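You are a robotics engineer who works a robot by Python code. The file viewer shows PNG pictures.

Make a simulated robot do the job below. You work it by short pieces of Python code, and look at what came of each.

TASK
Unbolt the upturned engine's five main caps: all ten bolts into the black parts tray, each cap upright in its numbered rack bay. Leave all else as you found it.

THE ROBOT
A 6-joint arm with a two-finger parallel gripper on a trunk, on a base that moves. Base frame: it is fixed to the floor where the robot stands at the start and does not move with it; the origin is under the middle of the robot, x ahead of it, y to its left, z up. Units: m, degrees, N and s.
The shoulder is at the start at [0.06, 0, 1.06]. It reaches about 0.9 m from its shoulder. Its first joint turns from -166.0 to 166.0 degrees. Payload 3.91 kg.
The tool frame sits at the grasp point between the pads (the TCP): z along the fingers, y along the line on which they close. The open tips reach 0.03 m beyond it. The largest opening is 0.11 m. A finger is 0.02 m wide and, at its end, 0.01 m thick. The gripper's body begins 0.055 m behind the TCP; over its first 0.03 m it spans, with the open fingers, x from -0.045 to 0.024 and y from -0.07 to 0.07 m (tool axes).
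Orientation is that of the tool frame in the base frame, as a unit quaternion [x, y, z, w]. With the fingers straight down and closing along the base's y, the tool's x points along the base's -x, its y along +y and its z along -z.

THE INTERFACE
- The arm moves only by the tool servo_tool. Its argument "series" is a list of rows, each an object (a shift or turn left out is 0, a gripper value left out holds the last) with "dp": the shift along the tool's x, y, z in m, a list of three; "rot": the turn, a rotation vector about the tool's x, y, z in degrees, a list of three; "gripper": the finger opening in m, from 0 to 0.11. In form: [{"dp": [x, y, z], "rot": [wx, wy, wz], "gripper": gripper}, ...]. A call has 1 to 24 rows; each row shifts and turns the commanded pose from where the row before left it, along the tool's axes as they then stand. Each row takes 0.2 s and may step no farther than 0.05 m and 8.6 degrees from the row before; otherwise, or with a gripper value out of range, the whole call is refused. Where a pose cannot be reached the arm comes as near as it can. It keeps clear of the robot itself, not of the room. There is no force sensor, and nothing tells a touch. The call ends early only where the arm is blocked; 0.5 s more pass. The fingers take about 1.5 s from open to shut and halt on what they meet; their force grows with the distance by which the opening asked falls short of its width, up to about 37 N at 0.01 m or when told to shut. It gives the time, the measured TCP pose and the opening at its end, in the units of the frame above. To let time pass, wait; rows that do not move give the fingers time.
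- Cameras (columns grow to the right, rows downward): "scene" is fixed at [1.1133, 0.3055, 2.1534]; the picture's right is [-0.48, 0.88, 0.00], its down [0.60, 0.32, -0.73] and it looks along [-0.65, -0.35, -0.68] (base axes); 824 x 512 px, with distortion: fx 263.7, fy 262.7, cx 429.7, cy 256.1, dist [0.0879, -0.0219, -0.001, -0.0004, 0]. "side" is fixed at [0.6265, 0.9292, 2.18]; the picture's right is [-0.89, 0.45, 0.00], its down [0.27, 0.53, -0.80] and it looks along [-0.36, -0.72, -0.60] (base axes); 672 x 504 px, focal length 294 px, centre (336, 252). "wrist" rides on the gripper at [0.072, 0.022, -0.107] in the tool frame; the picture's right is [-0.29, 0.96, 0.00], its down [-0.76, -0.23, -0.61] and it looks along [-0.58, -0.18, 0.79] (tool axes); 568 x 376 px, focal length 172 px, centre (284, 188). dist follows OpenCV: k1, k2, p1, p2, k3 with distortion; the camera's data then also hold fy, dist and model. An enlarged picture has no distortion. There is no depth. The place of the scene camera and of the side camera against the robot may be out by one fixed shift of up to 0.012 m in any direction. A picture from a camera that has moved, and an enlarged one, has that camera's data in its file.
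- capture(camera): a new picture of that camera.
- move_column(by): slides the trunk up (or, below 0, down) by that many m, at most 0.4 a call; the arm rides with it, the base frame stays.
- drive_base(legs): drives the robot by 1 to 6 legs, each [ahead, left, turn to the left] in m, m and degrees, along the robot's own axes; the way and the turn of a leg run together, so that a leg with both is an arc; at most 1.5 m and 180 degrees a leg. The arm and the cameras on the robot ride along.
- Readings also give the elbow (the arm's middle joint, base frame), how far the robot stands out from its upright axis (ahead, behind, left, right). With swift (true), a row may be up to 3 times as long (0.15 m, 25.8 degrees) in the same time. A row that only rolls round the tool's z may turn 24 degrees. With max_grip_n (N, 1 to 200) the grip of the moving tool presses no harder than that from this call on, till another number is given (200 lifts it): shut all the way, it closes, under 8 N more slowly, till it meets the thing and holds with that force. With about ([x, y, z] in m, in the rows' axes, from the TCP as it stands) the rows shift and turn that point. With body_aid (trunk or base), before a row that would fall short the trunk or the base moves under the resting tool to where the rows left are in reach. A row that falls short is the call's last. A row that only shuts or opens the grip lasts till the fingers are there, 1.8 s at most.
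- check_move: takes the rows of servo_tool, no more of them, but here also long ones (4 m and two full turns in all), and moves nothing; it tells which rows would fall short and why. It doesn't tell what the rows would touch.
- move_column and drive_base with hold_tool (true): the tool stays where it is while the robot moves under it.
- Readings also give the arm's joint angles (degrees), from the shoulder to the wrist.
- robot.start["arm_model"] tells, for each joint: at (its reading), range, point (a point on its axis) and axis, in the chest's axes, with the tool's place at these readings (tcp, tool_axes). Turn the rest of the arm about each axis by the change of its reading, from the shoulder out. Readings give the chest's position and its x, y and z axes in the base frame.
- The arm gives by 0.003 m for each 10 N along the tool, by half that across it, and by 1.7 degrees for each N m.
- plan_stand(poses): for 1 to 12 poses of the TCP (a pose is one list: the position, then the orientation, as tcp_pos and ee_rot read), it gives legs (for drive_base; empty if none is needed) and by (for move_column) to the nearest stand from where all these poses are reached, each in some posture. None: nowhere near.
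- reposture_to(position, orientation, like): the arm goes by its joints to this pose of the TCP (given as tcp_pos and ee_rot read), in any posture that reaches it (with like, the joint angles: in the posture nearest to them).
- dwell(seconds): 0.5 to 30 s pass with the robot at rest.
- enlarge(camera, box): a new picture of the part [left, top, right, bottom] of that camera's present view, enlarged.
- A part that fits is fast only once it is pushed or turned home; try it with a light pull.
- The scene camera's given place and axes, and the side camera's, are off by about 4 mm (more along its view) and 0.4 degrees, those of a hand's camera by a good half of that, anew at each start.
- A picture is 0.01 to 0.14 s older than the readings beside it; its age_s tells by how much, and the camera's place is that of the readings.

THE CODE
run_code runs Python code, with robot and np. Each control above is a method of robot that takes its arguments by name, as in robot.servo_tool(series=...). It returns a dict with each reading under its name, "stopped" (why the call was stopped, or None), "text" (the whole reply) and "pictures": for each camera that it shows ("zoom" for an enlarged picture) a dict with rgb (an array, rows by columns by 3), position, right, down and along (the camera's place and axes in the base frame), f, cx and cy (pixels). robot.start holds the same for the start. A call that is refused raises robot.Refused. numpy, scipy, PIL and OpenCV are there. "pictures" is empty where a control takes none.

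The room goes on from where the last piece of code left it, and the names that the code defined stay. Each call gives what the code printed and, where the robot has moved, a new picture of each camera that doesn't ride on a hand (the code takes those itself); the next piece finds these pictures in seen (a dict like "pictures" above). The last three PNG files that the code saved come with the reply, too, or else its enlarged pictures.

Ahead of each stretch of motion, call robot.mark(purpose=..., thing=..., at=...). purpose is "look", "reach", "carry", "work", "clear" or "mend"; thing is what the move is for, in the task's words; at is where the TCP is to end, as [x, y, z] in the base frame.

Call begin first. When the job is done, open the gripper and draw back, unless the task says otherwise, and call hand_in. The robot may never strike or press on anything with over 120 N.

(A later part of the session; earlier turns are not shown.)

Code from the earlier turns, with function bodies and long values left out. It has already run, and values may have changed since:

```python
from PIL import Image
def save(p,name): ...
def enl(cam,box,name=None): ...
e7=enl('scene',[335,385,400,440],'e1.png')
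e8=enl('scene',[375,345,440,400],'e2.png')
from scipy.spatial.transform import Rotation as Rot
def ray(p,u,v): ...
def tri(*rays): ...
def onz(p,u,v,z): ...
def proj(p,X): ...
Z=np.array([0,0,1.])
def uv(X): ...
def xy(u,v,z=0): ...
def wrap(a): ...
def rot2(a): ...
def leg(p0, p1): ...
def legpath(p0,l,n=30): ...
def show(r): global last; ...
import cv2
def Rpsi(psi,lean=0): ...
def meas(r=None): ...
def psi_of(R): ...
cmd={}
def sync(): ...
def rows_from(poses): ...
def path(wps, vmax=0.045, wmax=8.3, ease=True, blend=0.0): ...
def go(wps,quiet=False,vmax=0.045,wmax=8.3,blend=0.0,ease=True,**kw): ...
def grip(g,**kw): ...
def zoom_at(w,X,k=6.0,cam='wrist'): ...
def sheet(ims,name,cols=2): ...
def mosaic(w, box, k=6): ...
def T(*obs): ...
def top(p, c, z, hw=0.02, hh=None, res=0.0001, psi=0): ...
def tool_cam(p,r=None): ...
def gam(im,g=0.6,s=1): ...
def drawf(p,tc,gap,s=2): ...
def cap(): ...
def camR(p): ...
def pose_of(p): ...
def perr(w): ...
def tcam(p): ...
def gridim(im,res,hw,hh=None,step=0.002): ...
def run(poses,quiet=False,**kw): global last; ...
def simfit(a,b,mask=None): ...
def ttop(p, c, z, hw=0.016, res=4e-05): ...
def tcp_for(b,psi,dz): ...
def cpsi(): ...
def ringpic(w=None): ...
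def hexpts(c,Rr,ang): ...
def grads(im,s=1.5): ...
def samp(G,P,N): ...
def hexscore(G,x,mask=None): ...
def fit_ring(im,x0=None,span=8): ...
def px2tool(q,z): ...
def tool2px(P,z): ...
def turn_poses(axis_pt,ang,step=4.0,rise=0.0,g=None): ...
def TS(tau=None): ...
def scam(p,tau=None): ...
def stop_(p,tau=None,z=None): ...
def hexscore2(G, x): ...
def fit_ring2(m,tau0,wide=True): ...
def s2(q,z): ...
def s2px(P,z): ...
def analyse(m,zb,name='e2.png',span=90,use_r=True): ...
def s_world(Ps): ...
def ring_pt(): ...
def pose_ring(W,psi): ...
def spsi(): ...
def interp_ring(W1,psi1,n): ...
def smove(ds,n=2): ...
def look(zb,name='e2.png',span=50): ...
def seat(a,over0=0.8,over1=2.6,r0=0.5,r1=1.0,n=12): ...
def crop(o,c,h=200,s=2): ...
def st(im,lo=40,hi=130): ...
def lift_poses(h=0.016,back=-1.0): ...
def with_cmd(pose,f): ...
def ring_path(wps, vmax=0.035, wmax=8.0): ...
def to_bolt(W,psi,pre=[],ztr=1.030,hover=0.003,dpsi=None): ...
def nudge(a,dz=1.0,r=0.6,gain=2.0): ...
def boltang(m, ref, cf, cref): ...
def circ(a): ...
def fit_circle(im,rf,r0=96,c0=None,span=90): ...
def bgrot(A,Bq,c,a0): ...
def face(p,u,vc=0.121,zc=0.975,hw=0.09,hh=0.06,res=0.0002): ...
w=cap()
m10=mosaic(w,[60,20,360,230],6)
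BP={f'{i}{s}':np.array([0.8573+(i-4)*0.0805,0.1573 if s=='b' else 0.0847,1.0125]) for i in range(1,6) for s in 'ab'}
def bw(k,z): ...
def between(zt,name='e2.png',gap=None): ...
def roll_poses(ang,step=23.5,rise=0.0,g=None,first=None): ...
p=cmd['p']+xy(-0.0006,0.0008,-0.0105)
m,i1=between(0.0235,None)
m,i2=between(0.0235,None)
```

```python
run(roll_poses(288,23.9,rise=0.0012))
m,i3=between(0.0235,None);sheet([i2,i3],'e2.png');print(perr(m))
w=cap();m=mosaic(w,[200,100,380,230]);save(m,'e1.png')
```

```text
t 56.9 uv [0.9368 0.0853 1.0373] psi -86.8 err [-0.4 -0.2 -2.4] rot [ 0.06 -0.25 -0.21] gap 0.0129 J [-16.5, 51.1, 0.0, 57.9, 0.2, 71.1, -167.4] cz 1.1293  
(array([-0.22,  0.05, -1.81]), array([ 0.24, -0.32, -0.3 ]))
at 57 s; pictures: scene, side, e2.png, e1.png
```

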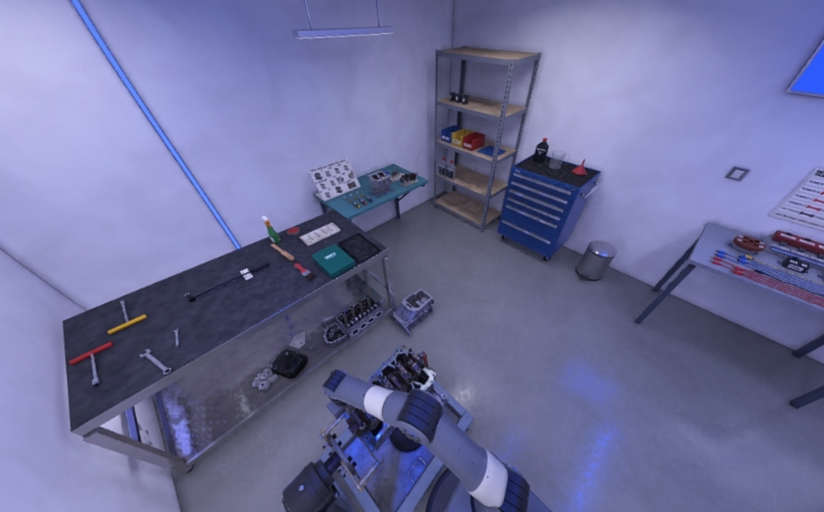

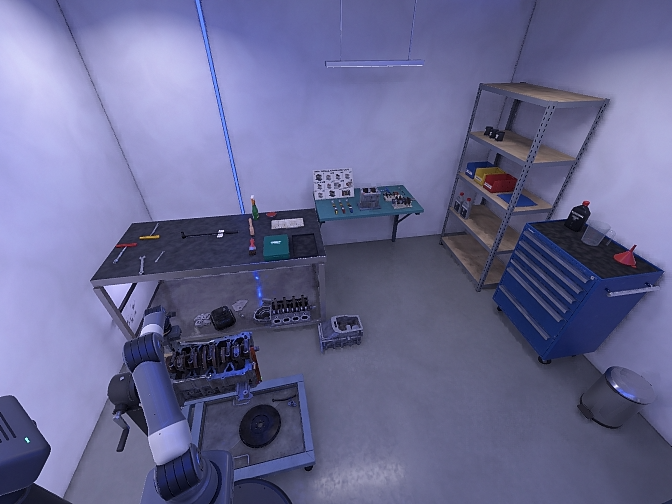

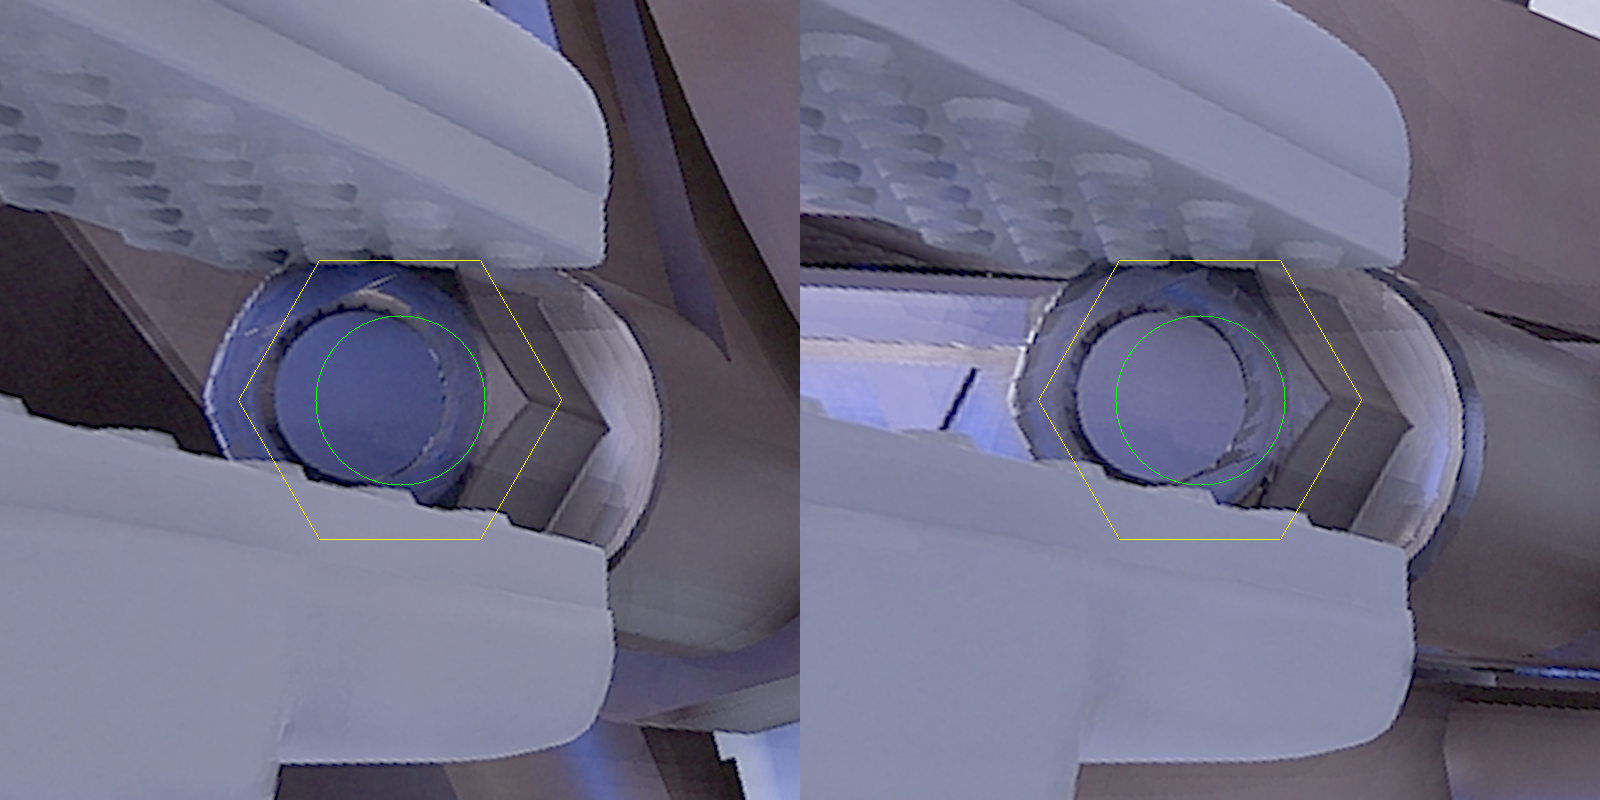

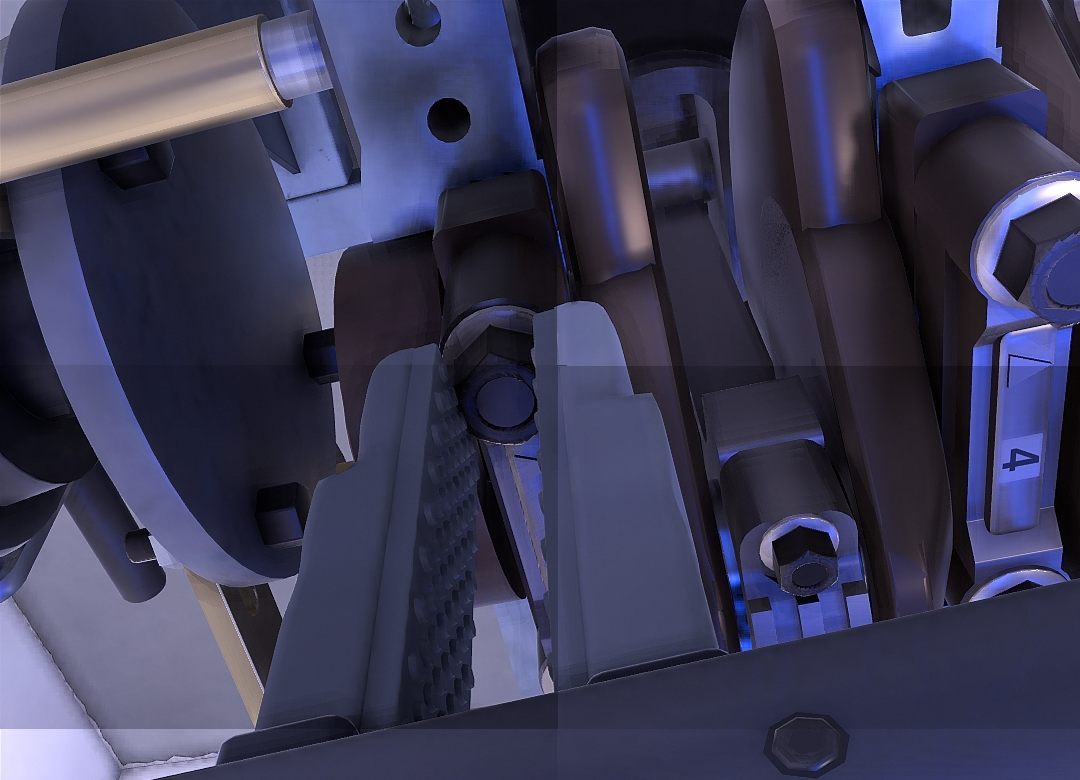

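```python
def chain(*fs):
    out=[];old=dict(cmd)
    try:
        for f in fs:
            ps=f();out+=ps;cmd['p'],cmd['R']=ps[-1][0],ps[-1][1]
    finally: cmd.update(old)
    return out
def hold(g): return [(cmd['p'],cmd['R'],g)]
def stroke(back=300,fwd=300,down=0.0,rise=0.0045,g=0.021):
    run(chain(lambda:hold(g),lambda:roll_poses(-back,23.9,-down),lambda:hold(0.0)),quiet=True)
    return run(roll_poses(fwd,23.9,rise))
stroke()
m,i4=between(0.0235,None);sheet([i3,i4],'e2.png');print(perr(m))
```

```text
t 63.8 uv [0.9358 0.0869 1.0395] psi -86.9 err [-1.4  1.4 -4.7] rot [-0.03 -0.32 -0.14] gap 0.0129 J [-16.5, 50.9, 0.0, 57.8, 0.2, 71.5, -167.1] cz 1.1293  
(array([-1.38,  0.73, -4.44]), array([-0.04, -0.3 , -0.07]))
at 64 s; pictures: scene, side, e2.png
```

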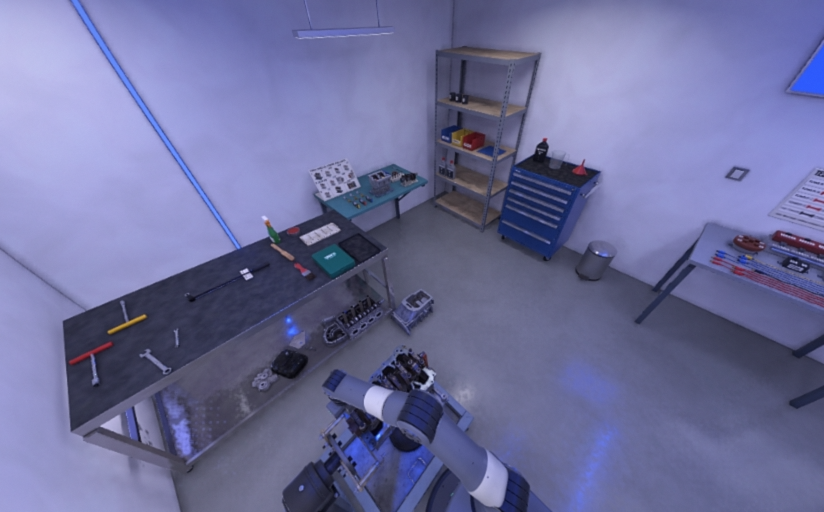

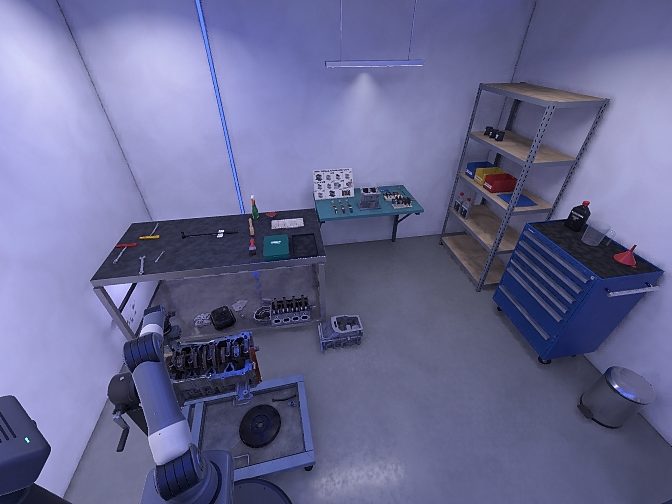

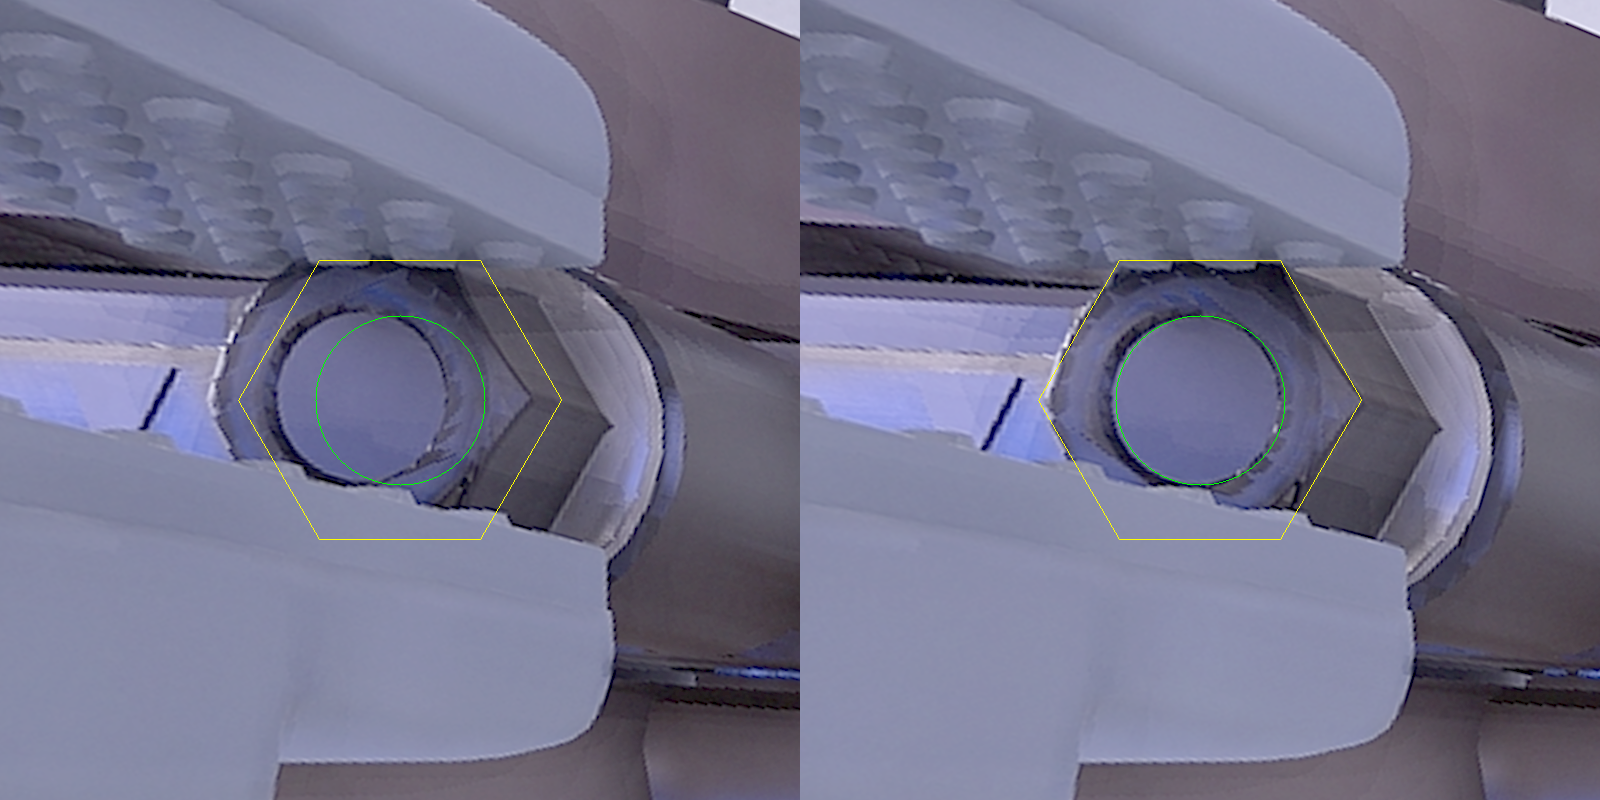

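```python
def zerr():
    w=cap();return 0.5*(perr(w)[0][2]+(meas()[0][2]-cmd['p'][2])*1000)
ims=[]
for n in range(3):
    stroke(down=0.0037,rise=0.005);e=zerr();m,i=between(0.0235,None);ims.append(i[200:650]);print('turns',(612+300*(n+1))/360,'zerr',e)
    if e>-3.3: break
sheet(ims,'e2.png')
```

```text
t 71.2 uv [0.9366 0.0861 1.04  ] psi -86.7 err [-0.6  0.6 -5.5] rot [-0.21 -0.47 -0.3 ] gap 0.0129 J [-16.6, 51.1, 0.0, 57.4, 0.0, 72.0, -167.1] cz 1.1292  
turns 2.533333333333333 zerr -5.489999999999919
t 78.2 uv [0.9351 0.0851 1.0412] psi -87.1 err [-2.1 -0.4 -5.6] rot [0.   0.   0.11] gap 0.0129 J [-16.6, 50.6, 0.0, 58.1, 0.0, 71.1, -166.9] cz 1.1289  
turns 3.3666666666666667 zerr -4.979999999999913
t 85.4 uv [0.938  0.0865 1.0426] psi -86.8 err [ 0.8  1.  -5.5] rot [ 0.04 -0.41 -0.21] gap 0.0129 J [-16.5, 50.9, 0.0, 57.2, 0.1, 72.2, -167.3] cz 1.1307  
turns 4.2 zerr -5.194999999999808
at 85 s; pictures: scene, side, e2.png
```

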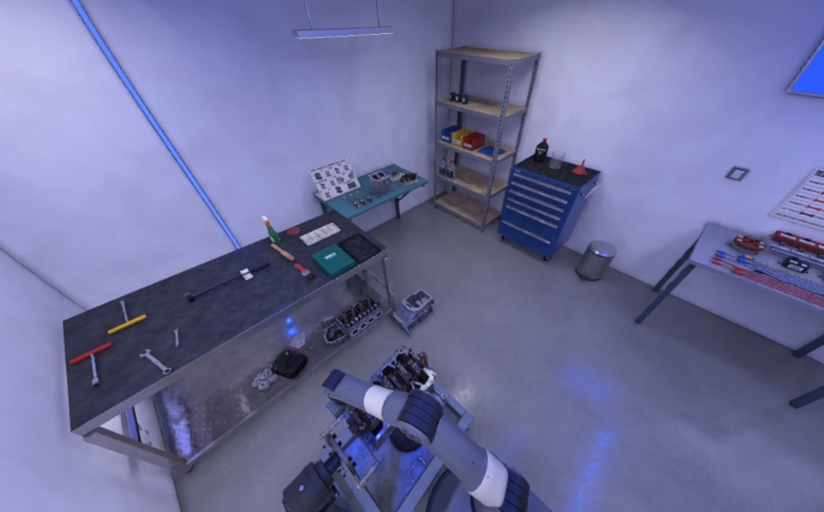

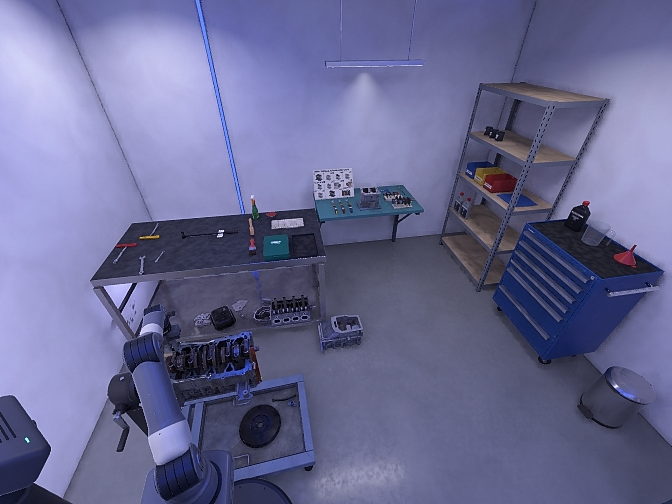

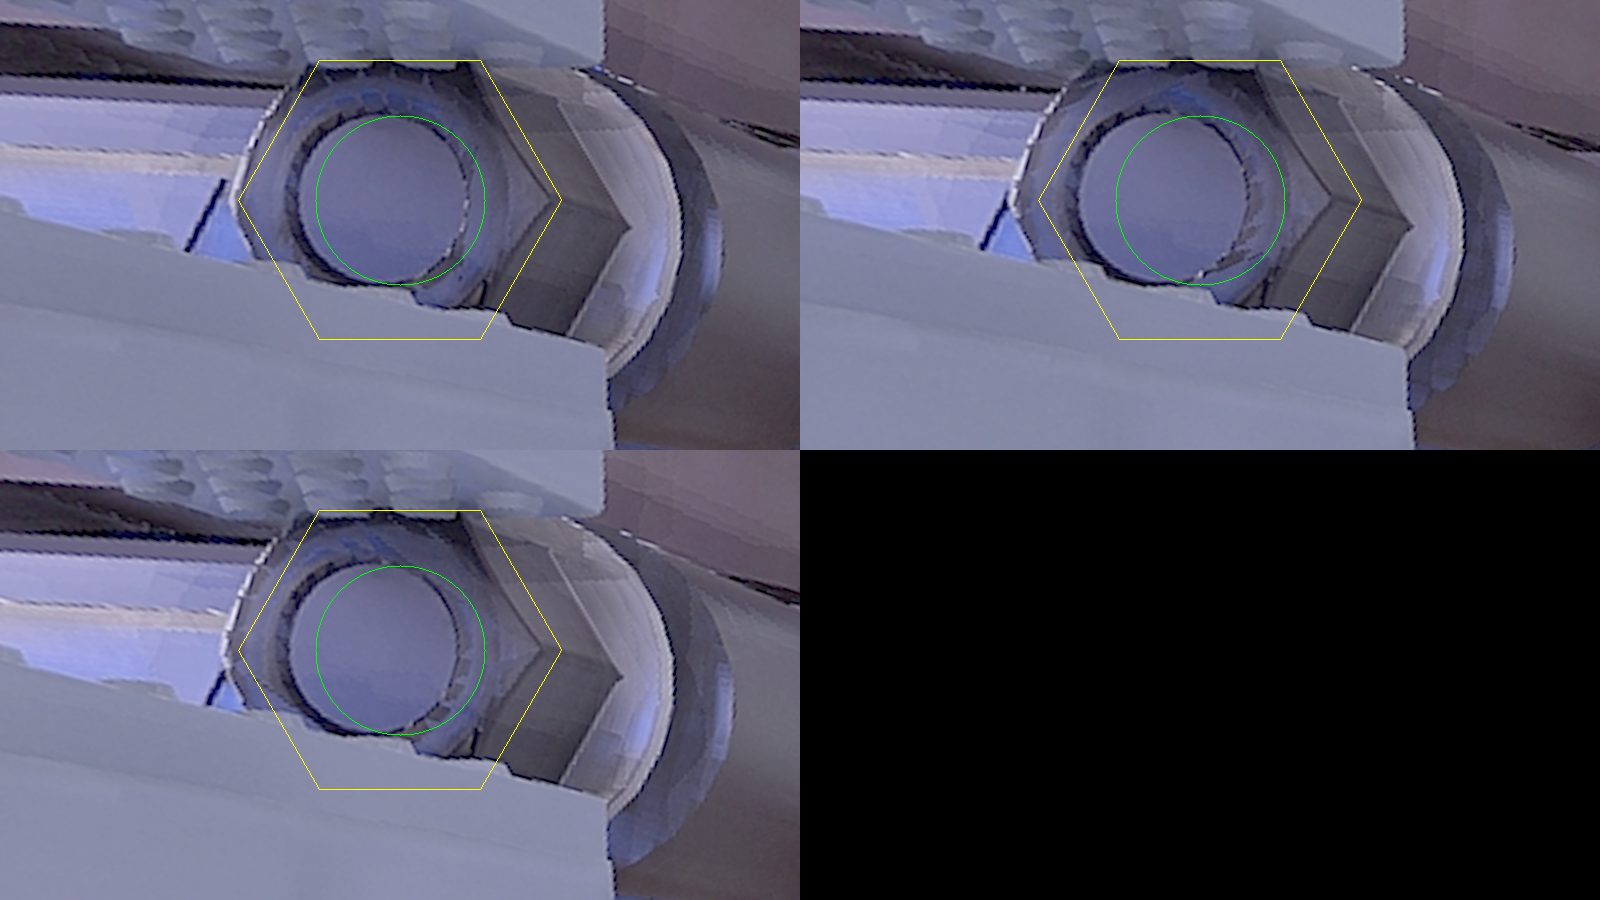

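```python
ims=[];TURN={'5a':1512}
for n in range(5):
    stroke(down=0.00375,rise=0.005);TURN['5a']+=300;e=zerr();m,i=between(0.0235,None);ims.append(i[200:650]);print('turns',TURN['5a']/360,'zerr',e)
    if e>-3.3: break
sheet(ims,'e2.png')
```

```text
t 92.7 uv [0.9371 0.0851 1.0435] psi -87.0 err [-0.1 -0.4 -5.8] rot [-0.19 -0.31 -0.05] gap 0.0129 J [-16.7, 50.8, 0.0, 57.5, -0.1, 72.0, -166.9] cz 1.1295  
turns 5.033333333333333 zerr -6.134999999999733
t 99.8 uv [0.9374 0.0843 1.0461] psi -86.7 err [ 0.2 -1.2 -4.5] rot [-0.01 -0.16 -0.3 ] gap 0.0129 J [-16.6, 50.7, 0.0, 57.2, 0.1, 72.4, -167.3] cz 1.1306  
turns 5.866666666666666 zerr -5.264999999999752
t 106.7 uv [0.9359 0.0861 1.0467] psi -87.1 err [-1.3  0.6 -5.1] rot [ 0.04 -0.41  0.11] gap 0.0129 J [-16.6, 50.4, 0.0, 57.5, 0.1, 72.3, -166.9] cz 1.13  
turns 6.7 zerr -5.0449999999997726
t 113.8 uv [0.9358 0.086  1.0475] psi -86.6 err [-1.4  0.5 -5.6] rot [ 0.22 -0.26 -0.37] gap 0.0129 J [-16.5, 50.4, 0.0, 57.4, 0.3, 72.3, -167.4] cz 1.1293  
turns 7.533333333333333 zerr -5.814999999999692
t 120.7 uv [0.9357 0.0859 1.0483] psi -86.8 err [-1.5  0.4 -6. ] rot [-0.26 -0.22 -0.21] gap 0.0129 J [-16.7, 50.3, 0.0, 57.3, -0.1, 72.7, -166.9] cz 1.1286  
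turns 8.366666666666667 zerr -5.9349999999997225
at 121 s; pictures: scene, side, e2.png
```

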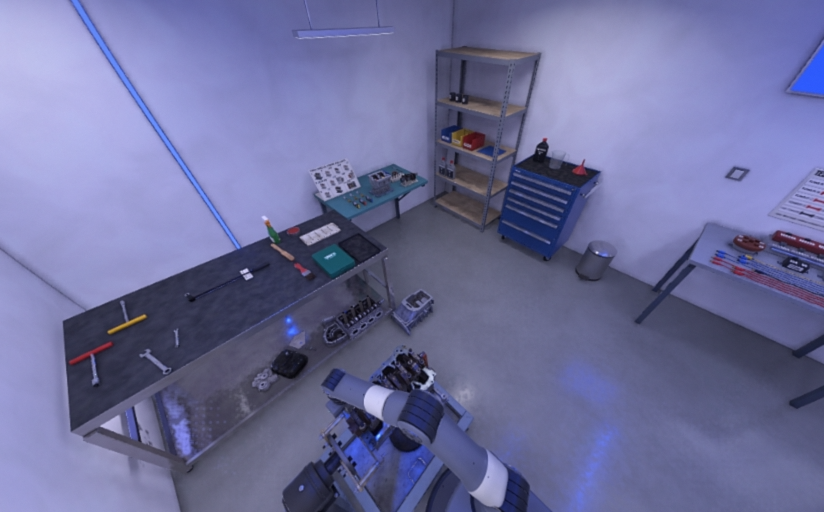

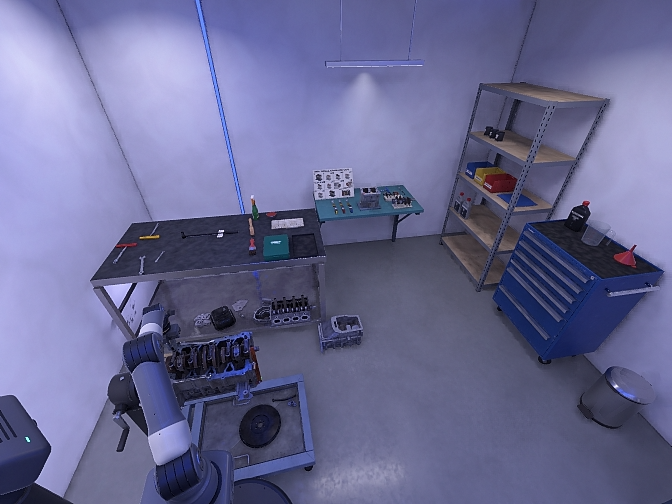

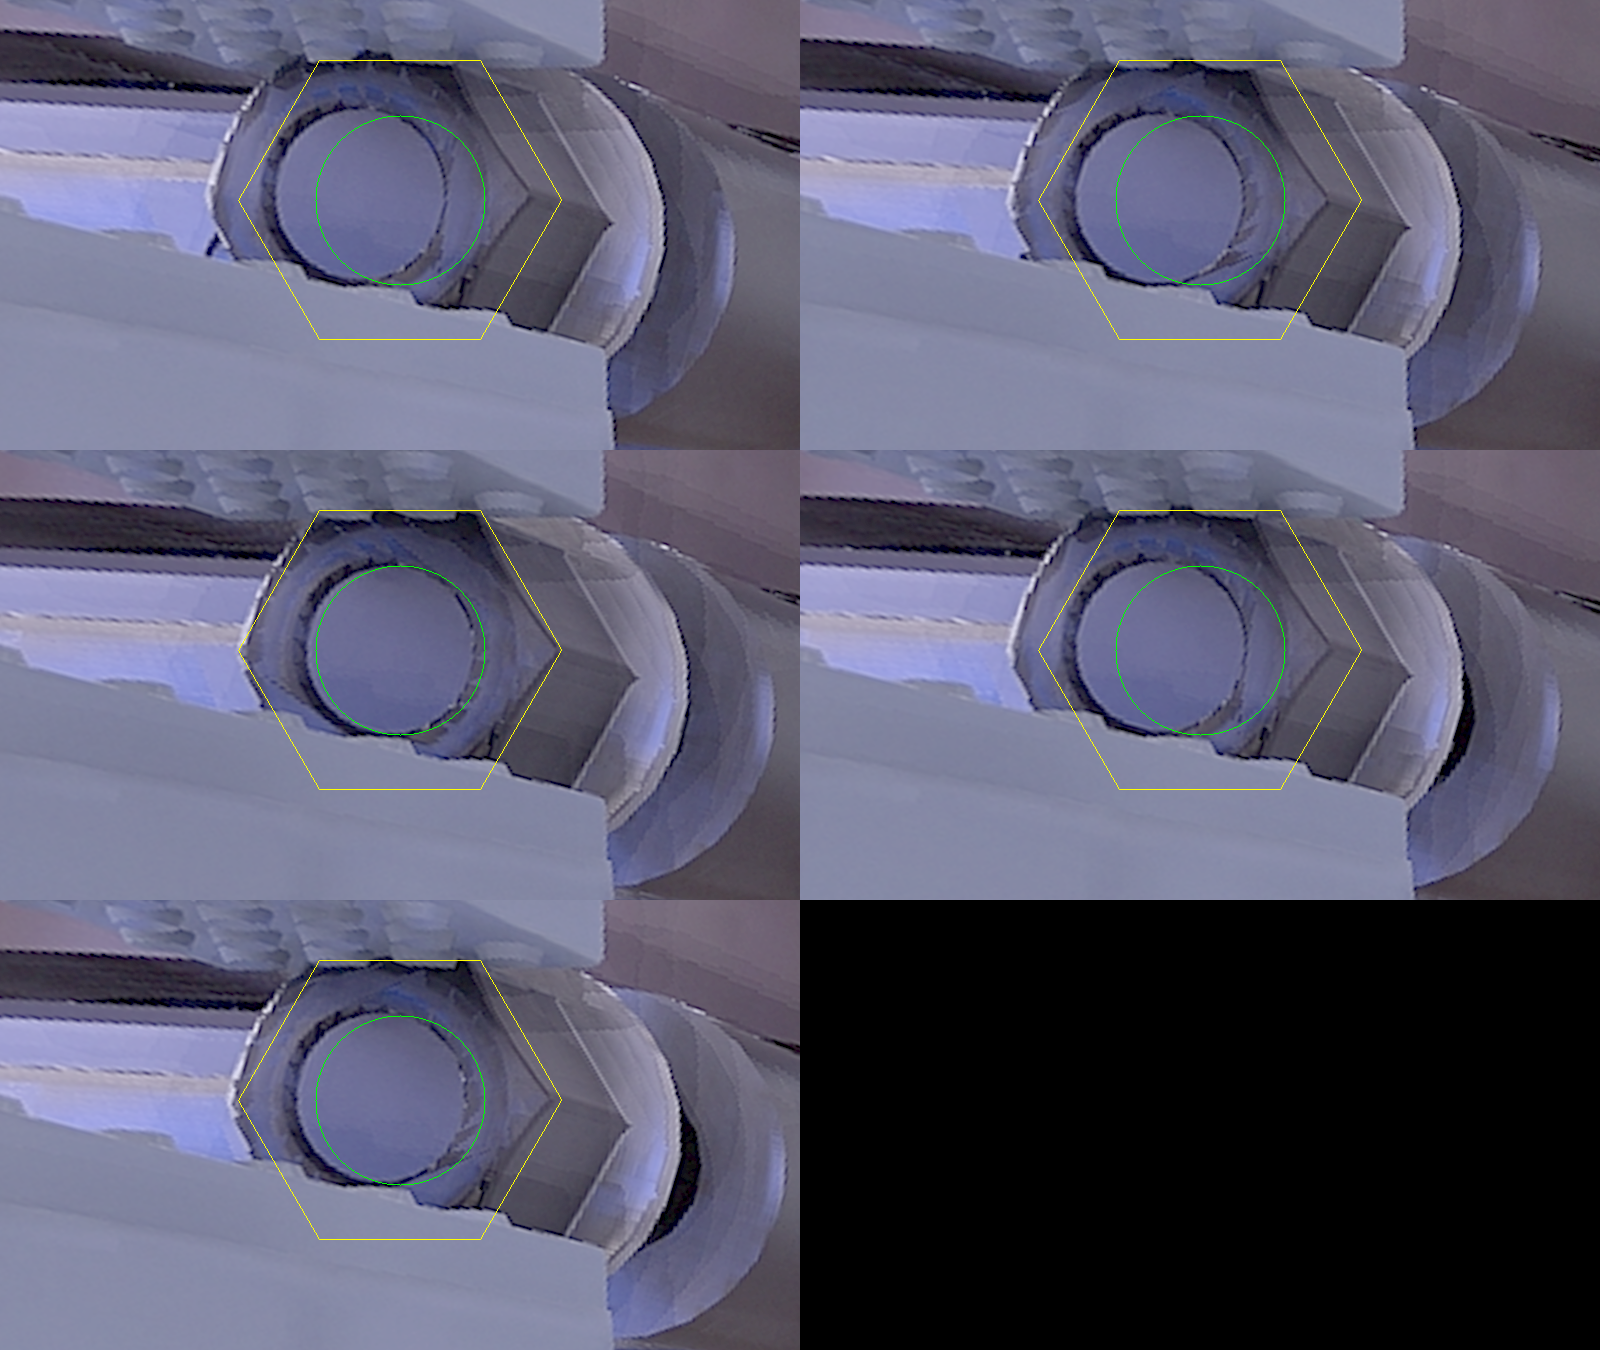

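```python
ims=[]
for n in range(6):
    stroke(down=0.00375,rise=0.005);TURN['5a']+=300;e=zerr();m,i=between(0.0235,None);ims.append(i[200:650]);print('turns',TURN['5a']/360,'zerr',e)
    if e>-3.5: break
sheet(ims,'e2.png')
```

```text
t 128.2 uv [0.9347 0.0859 1.0516] psi -86.7 err [-2.5  0.4 -4. ] rot [ 0.01  0.16 -0.3 ] gap 0.0129 J [-16.6, 49.9, 0.0, 57.7, 0.0, 72.3, -167.1] cz 1.1295  
turns 9.2 zerr -4.989999999999669
t 135.1 uv [0.9362 0.0867 1.0515] psi -87.0 err [-1.   1.2 -5.3] rot [-0.24 -0.79  0.02] gap 0.0129 J [-16.6, 50.4, 0.0, 56.6, 0.0, 73.6, -166.9] cz 1.1298  
turns 10.033333333333333 zerr -5.14999999999965
t 142.1 uv [0.9371 0.0863 1.0544] psi -87.1 err [-0.1  0.8 -3.7] rot [-0.32  0.03  0.11] gap 0.0129 J [-16.7, 49.9, 0.0, 57.2, -0.3, 72.9, -166.7] cz 1.129  
turns 10.866666666666667 zerr -3.819999999999685
t 149.1 uv [0.9359 0.086  1.0546] psi -87.0 err [-1.3  0.5 -4.7] rot [-0.12 -0.4  -0.05] gap 0.0129 J [-16.6, 50.0, 0.0, 56.9, 0.1, 73.4, -166.9] cz 1.1292  
turns 11.7 zerr -5.609999999999683
t 156.1 uv [0.9367 0.0863 1.0596] psi -87.0 err [-0.5  0.8 -1. ] rot [ 0.07 -0.09 -0.05] gap 0.0129 J [-16.5, 49.6, 0.0, 56.5, 0.2, 73.9, -167.1] cz 1.1289  
turns 12.533333333333333 zerr -0.5199999999996119
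at 156 s; pictures: scene, side, e2.png
```

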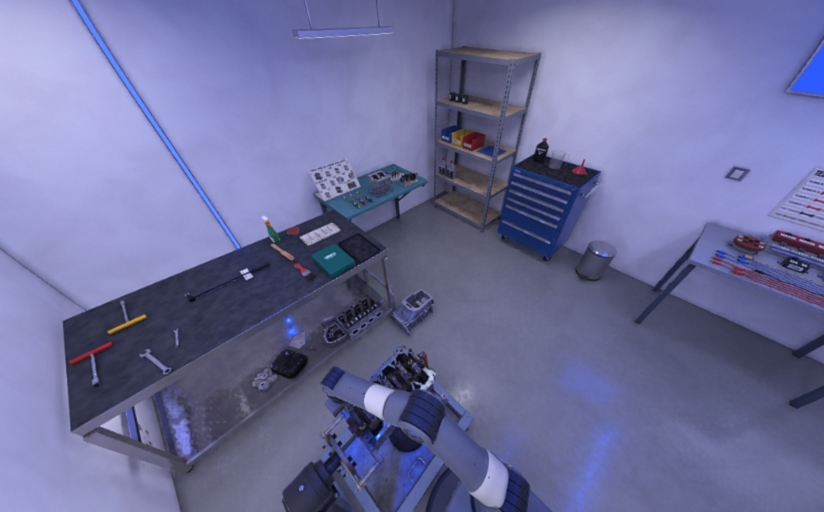

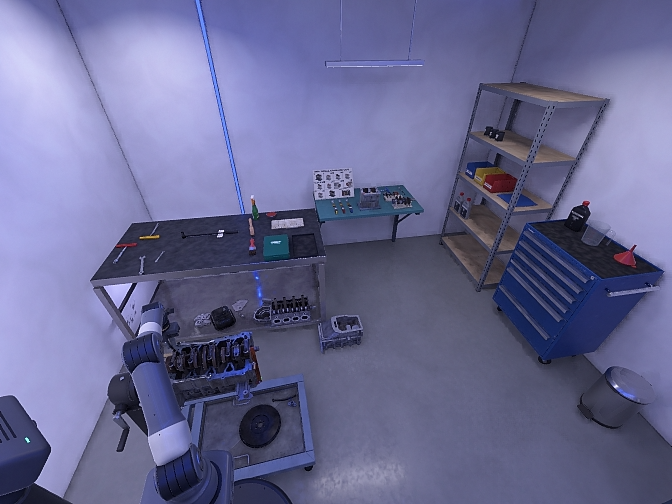

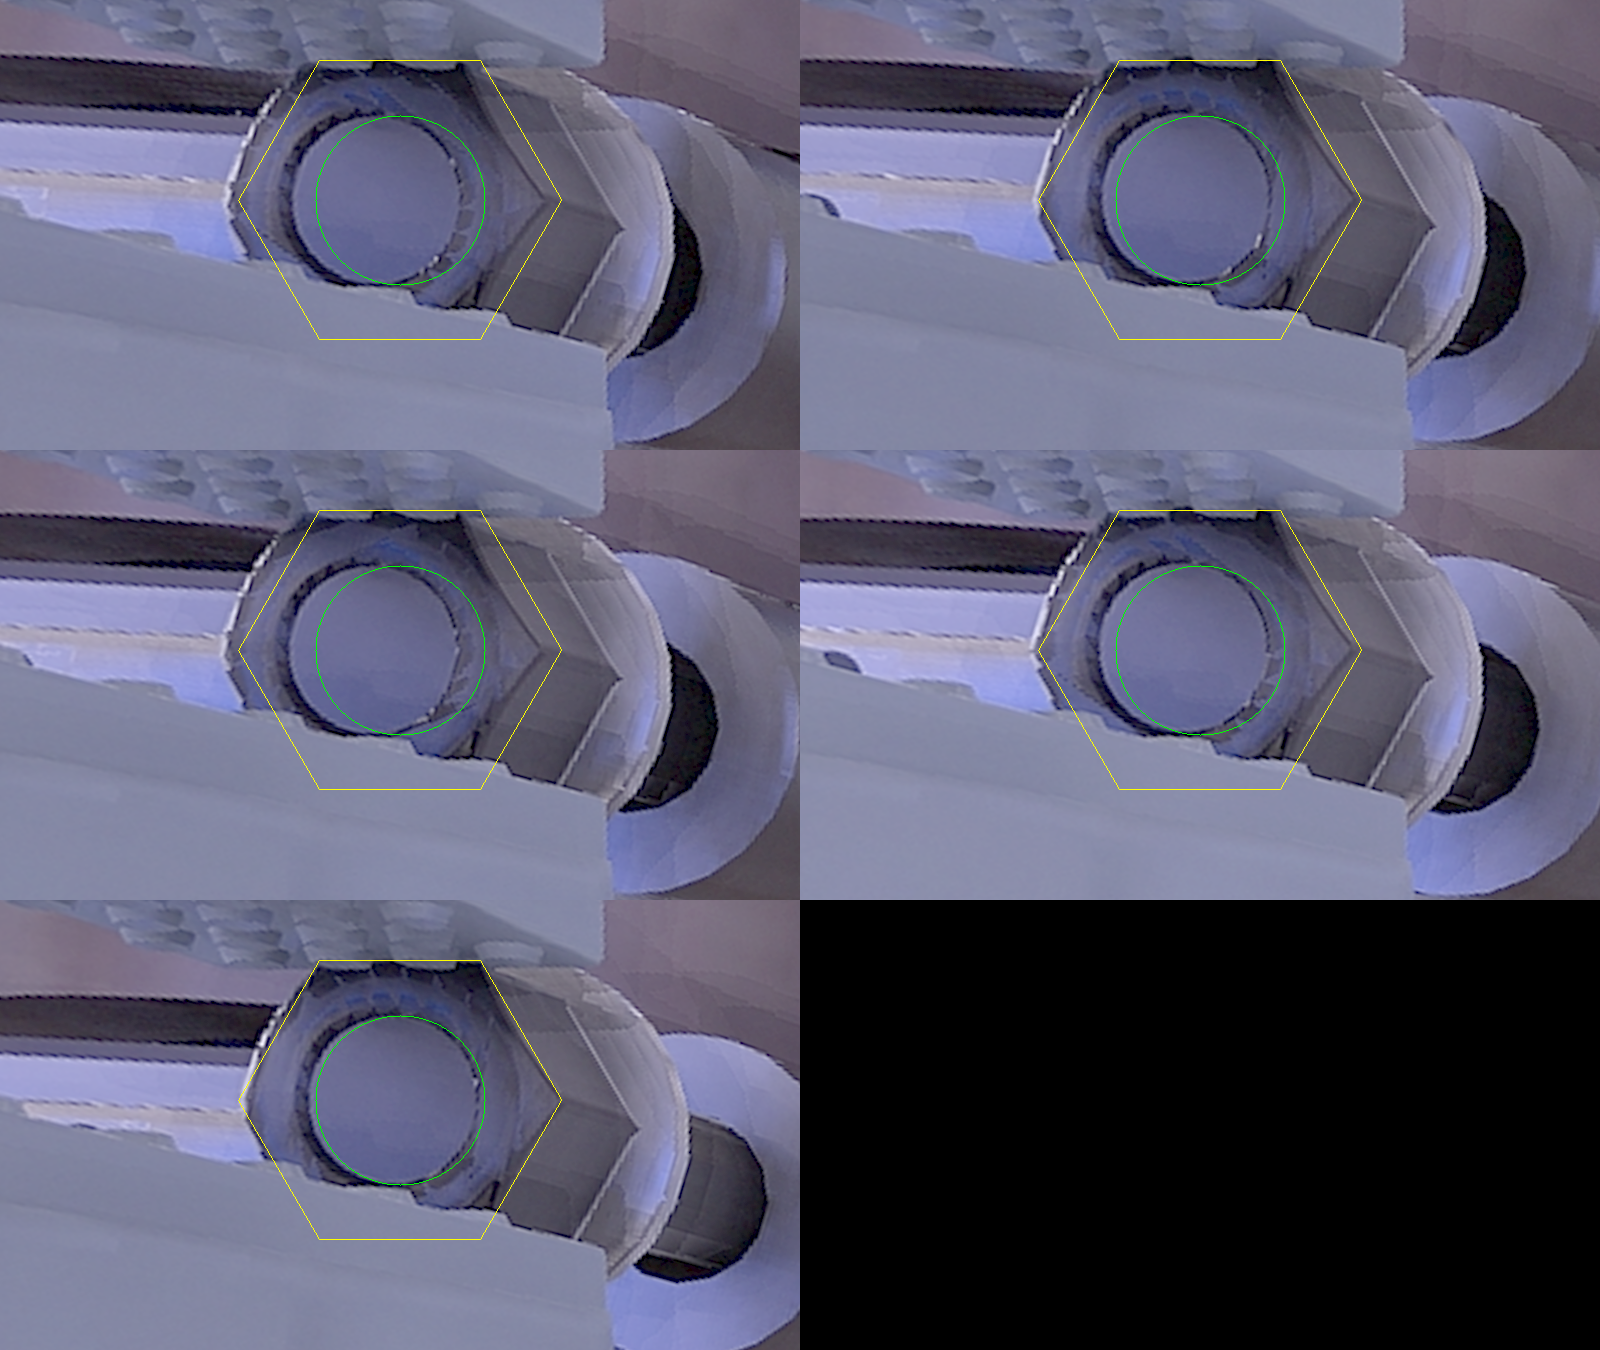

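```python
p=cmd['p']-Z*0.004
run([(p,cmd['R'],None),(p,cmd['R'],0.021)])
m,i=between(0.0235,None)
robot.mark(purpose='reach',thing='near bolt of cap 5',at=list(bw('5b',1.048)))
p0=cmd['p'].copy()
ps=chain(lambda:path([(p0+Z*0.016,None,None)],vmax=0.01,ease=False),
         lambda:path([(bw('5b',1.072)+xy(0,0.0008),-290,0.0),(bw('5b',1.050)+xy(0,0.0008),-43,0.0)],wmax=23,blend=0.3))
run(ps,swift=True)
m,i2=between(0.036,None);sheet([i,i2],'e2.png');print(perr(m))
w=cap();m=mosaic(w,[150,60,420,230],5);save(m,'e1.png')
sx=enl('scene',[335,385,400,440],'e3.png')
```

```text
t 157.1 uv [0.9354 0.0852 1.0555] psi -87.1 err [-1.8 -0.3 -1.1] rot [ 0.15 -0.18  0.11] gap 0.021 J [-16.5, 50.0, 0.0, 56.8, 0.3, 73.3, -167.0] cz 1.1289  
t 161.2 uv [0.9356 0.1593 1.0517] psi -60.0 err [-2.2  1.2  1.7] rot [ 0.    0.   -0.02] gap 0.0 J [-18.8, 40.1, 0.0, 75.2, 0.1, 64.7, 168.3] cz 1.1289  
(array([-2.49,  0.39,  0.27]), array([ 0.1 ,  0.06, -0.09]))
at 161 s; pictures: scene, side, e2.png, e1.png, e3.png
```

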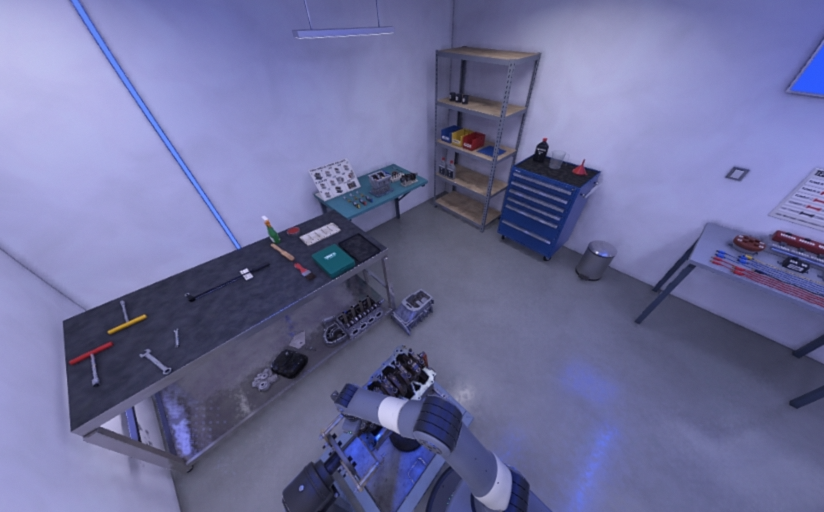

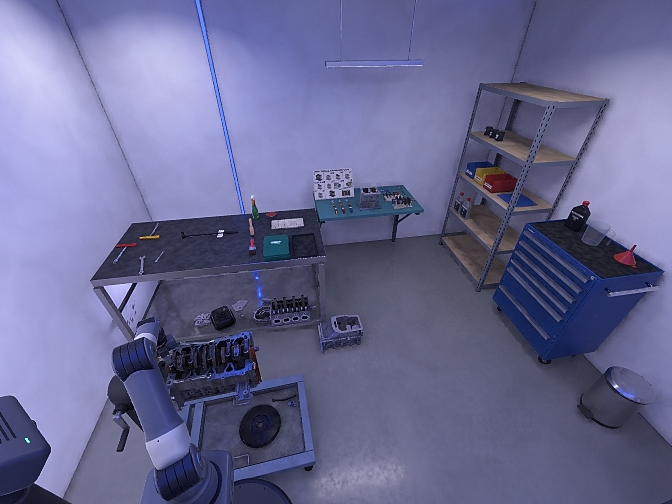

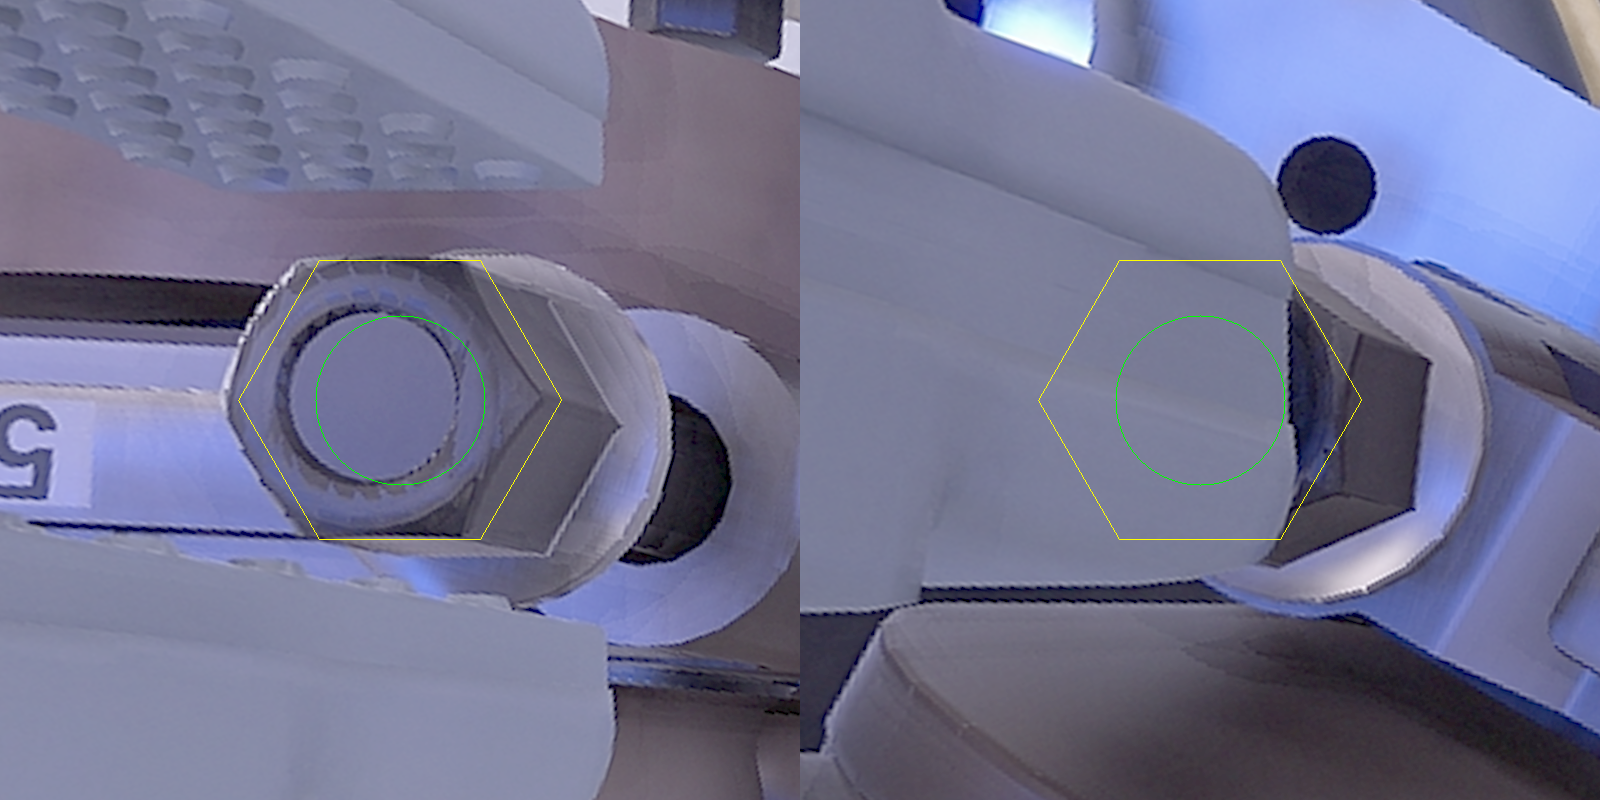

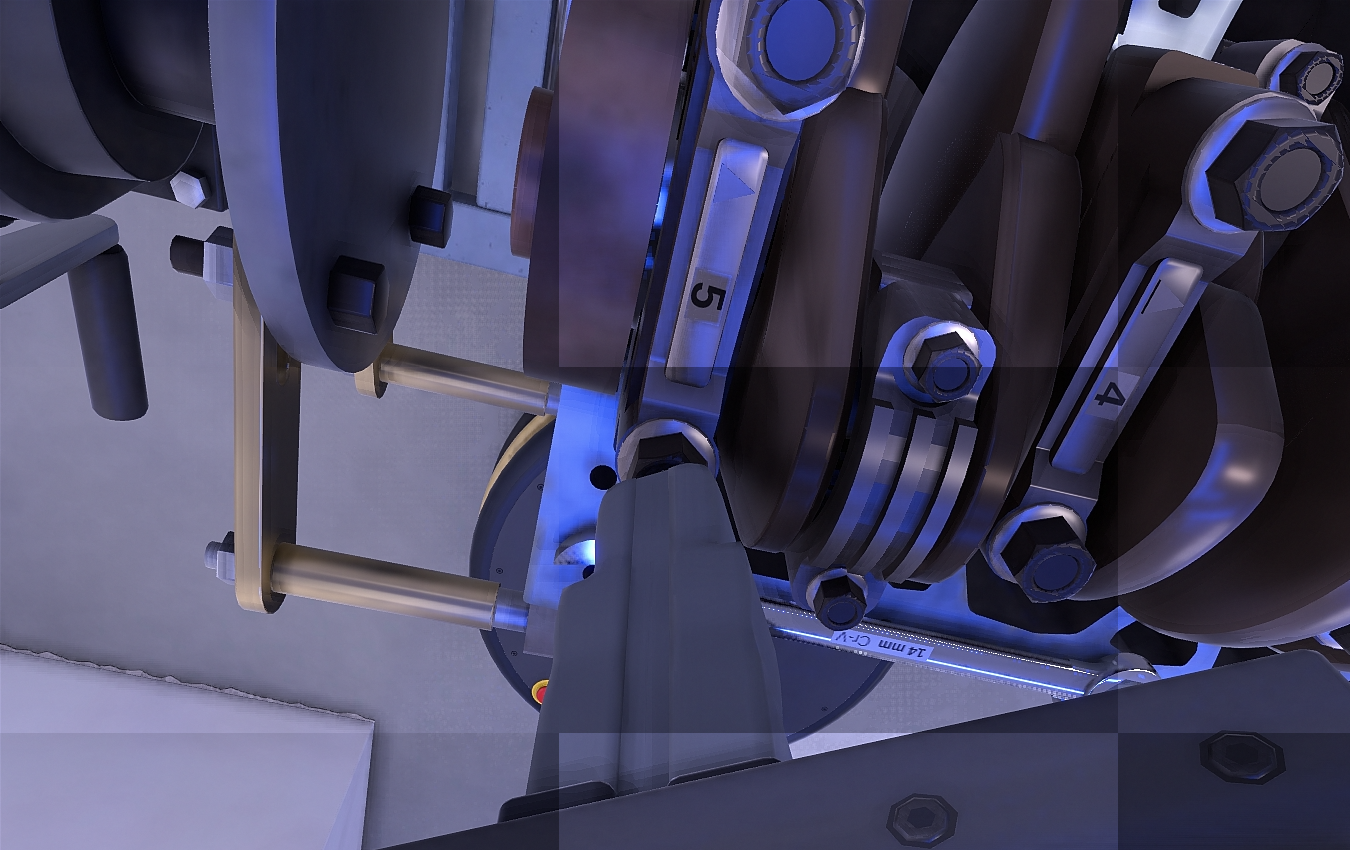

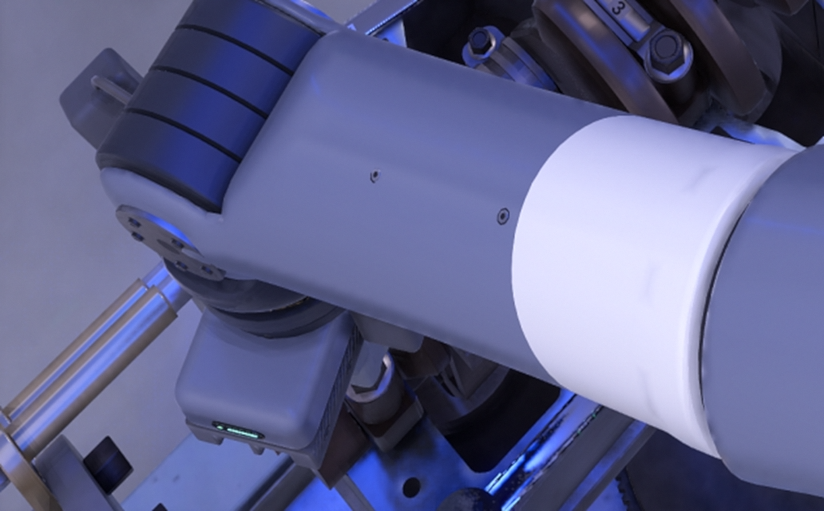

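```python
robot.mark(purpose='work',thing='near bolt of cap 5, unscrew it',at=list(bw('5b',1.043)))
p=cmd['p'].copy();p[2]=1.0378
run([(cmd['p']*.4+p*.6,cmd['R'],None),(p,cmd['R'],None)])
m,i1=between(0.030,None);print(perr(m))
run(roll_poses(335,23.95,0.0014))
m,i2=between(0.030,None);print(perr(m));sheet([i1,i2],'e2.png')
```

```text
t 161.9 uv [0.9369 0.1589 1.042 ] psi -59.8 err [-0.9  0.8  4.2] rot [ 0.    0.   -0.18] gap 0.0 J [-18.9, 41.0, 0.0, 75.7, 0.1, 63.3, 168.2] cz 1.129  
(array([-1.57, -0.12,  2.55]), array([ 0.01,  0.04, -0.14]))
t 165.2 uv [0.9361 0.1575 1.0421] psi -85.0 err [-1.7 -0.6  2.9] rot [-0.1  -0.24 -0.  ] gap 0.0 J [-19.0, 41.2, 0.0, 75.2, 0.0, 64.0, -166.5] cz 1.1312  
(array([-0.64, -0.11,  1.78]), array([-0.09, -0.33,  0.11]))
at 165 s; pictures: scene, side, e2.png
```

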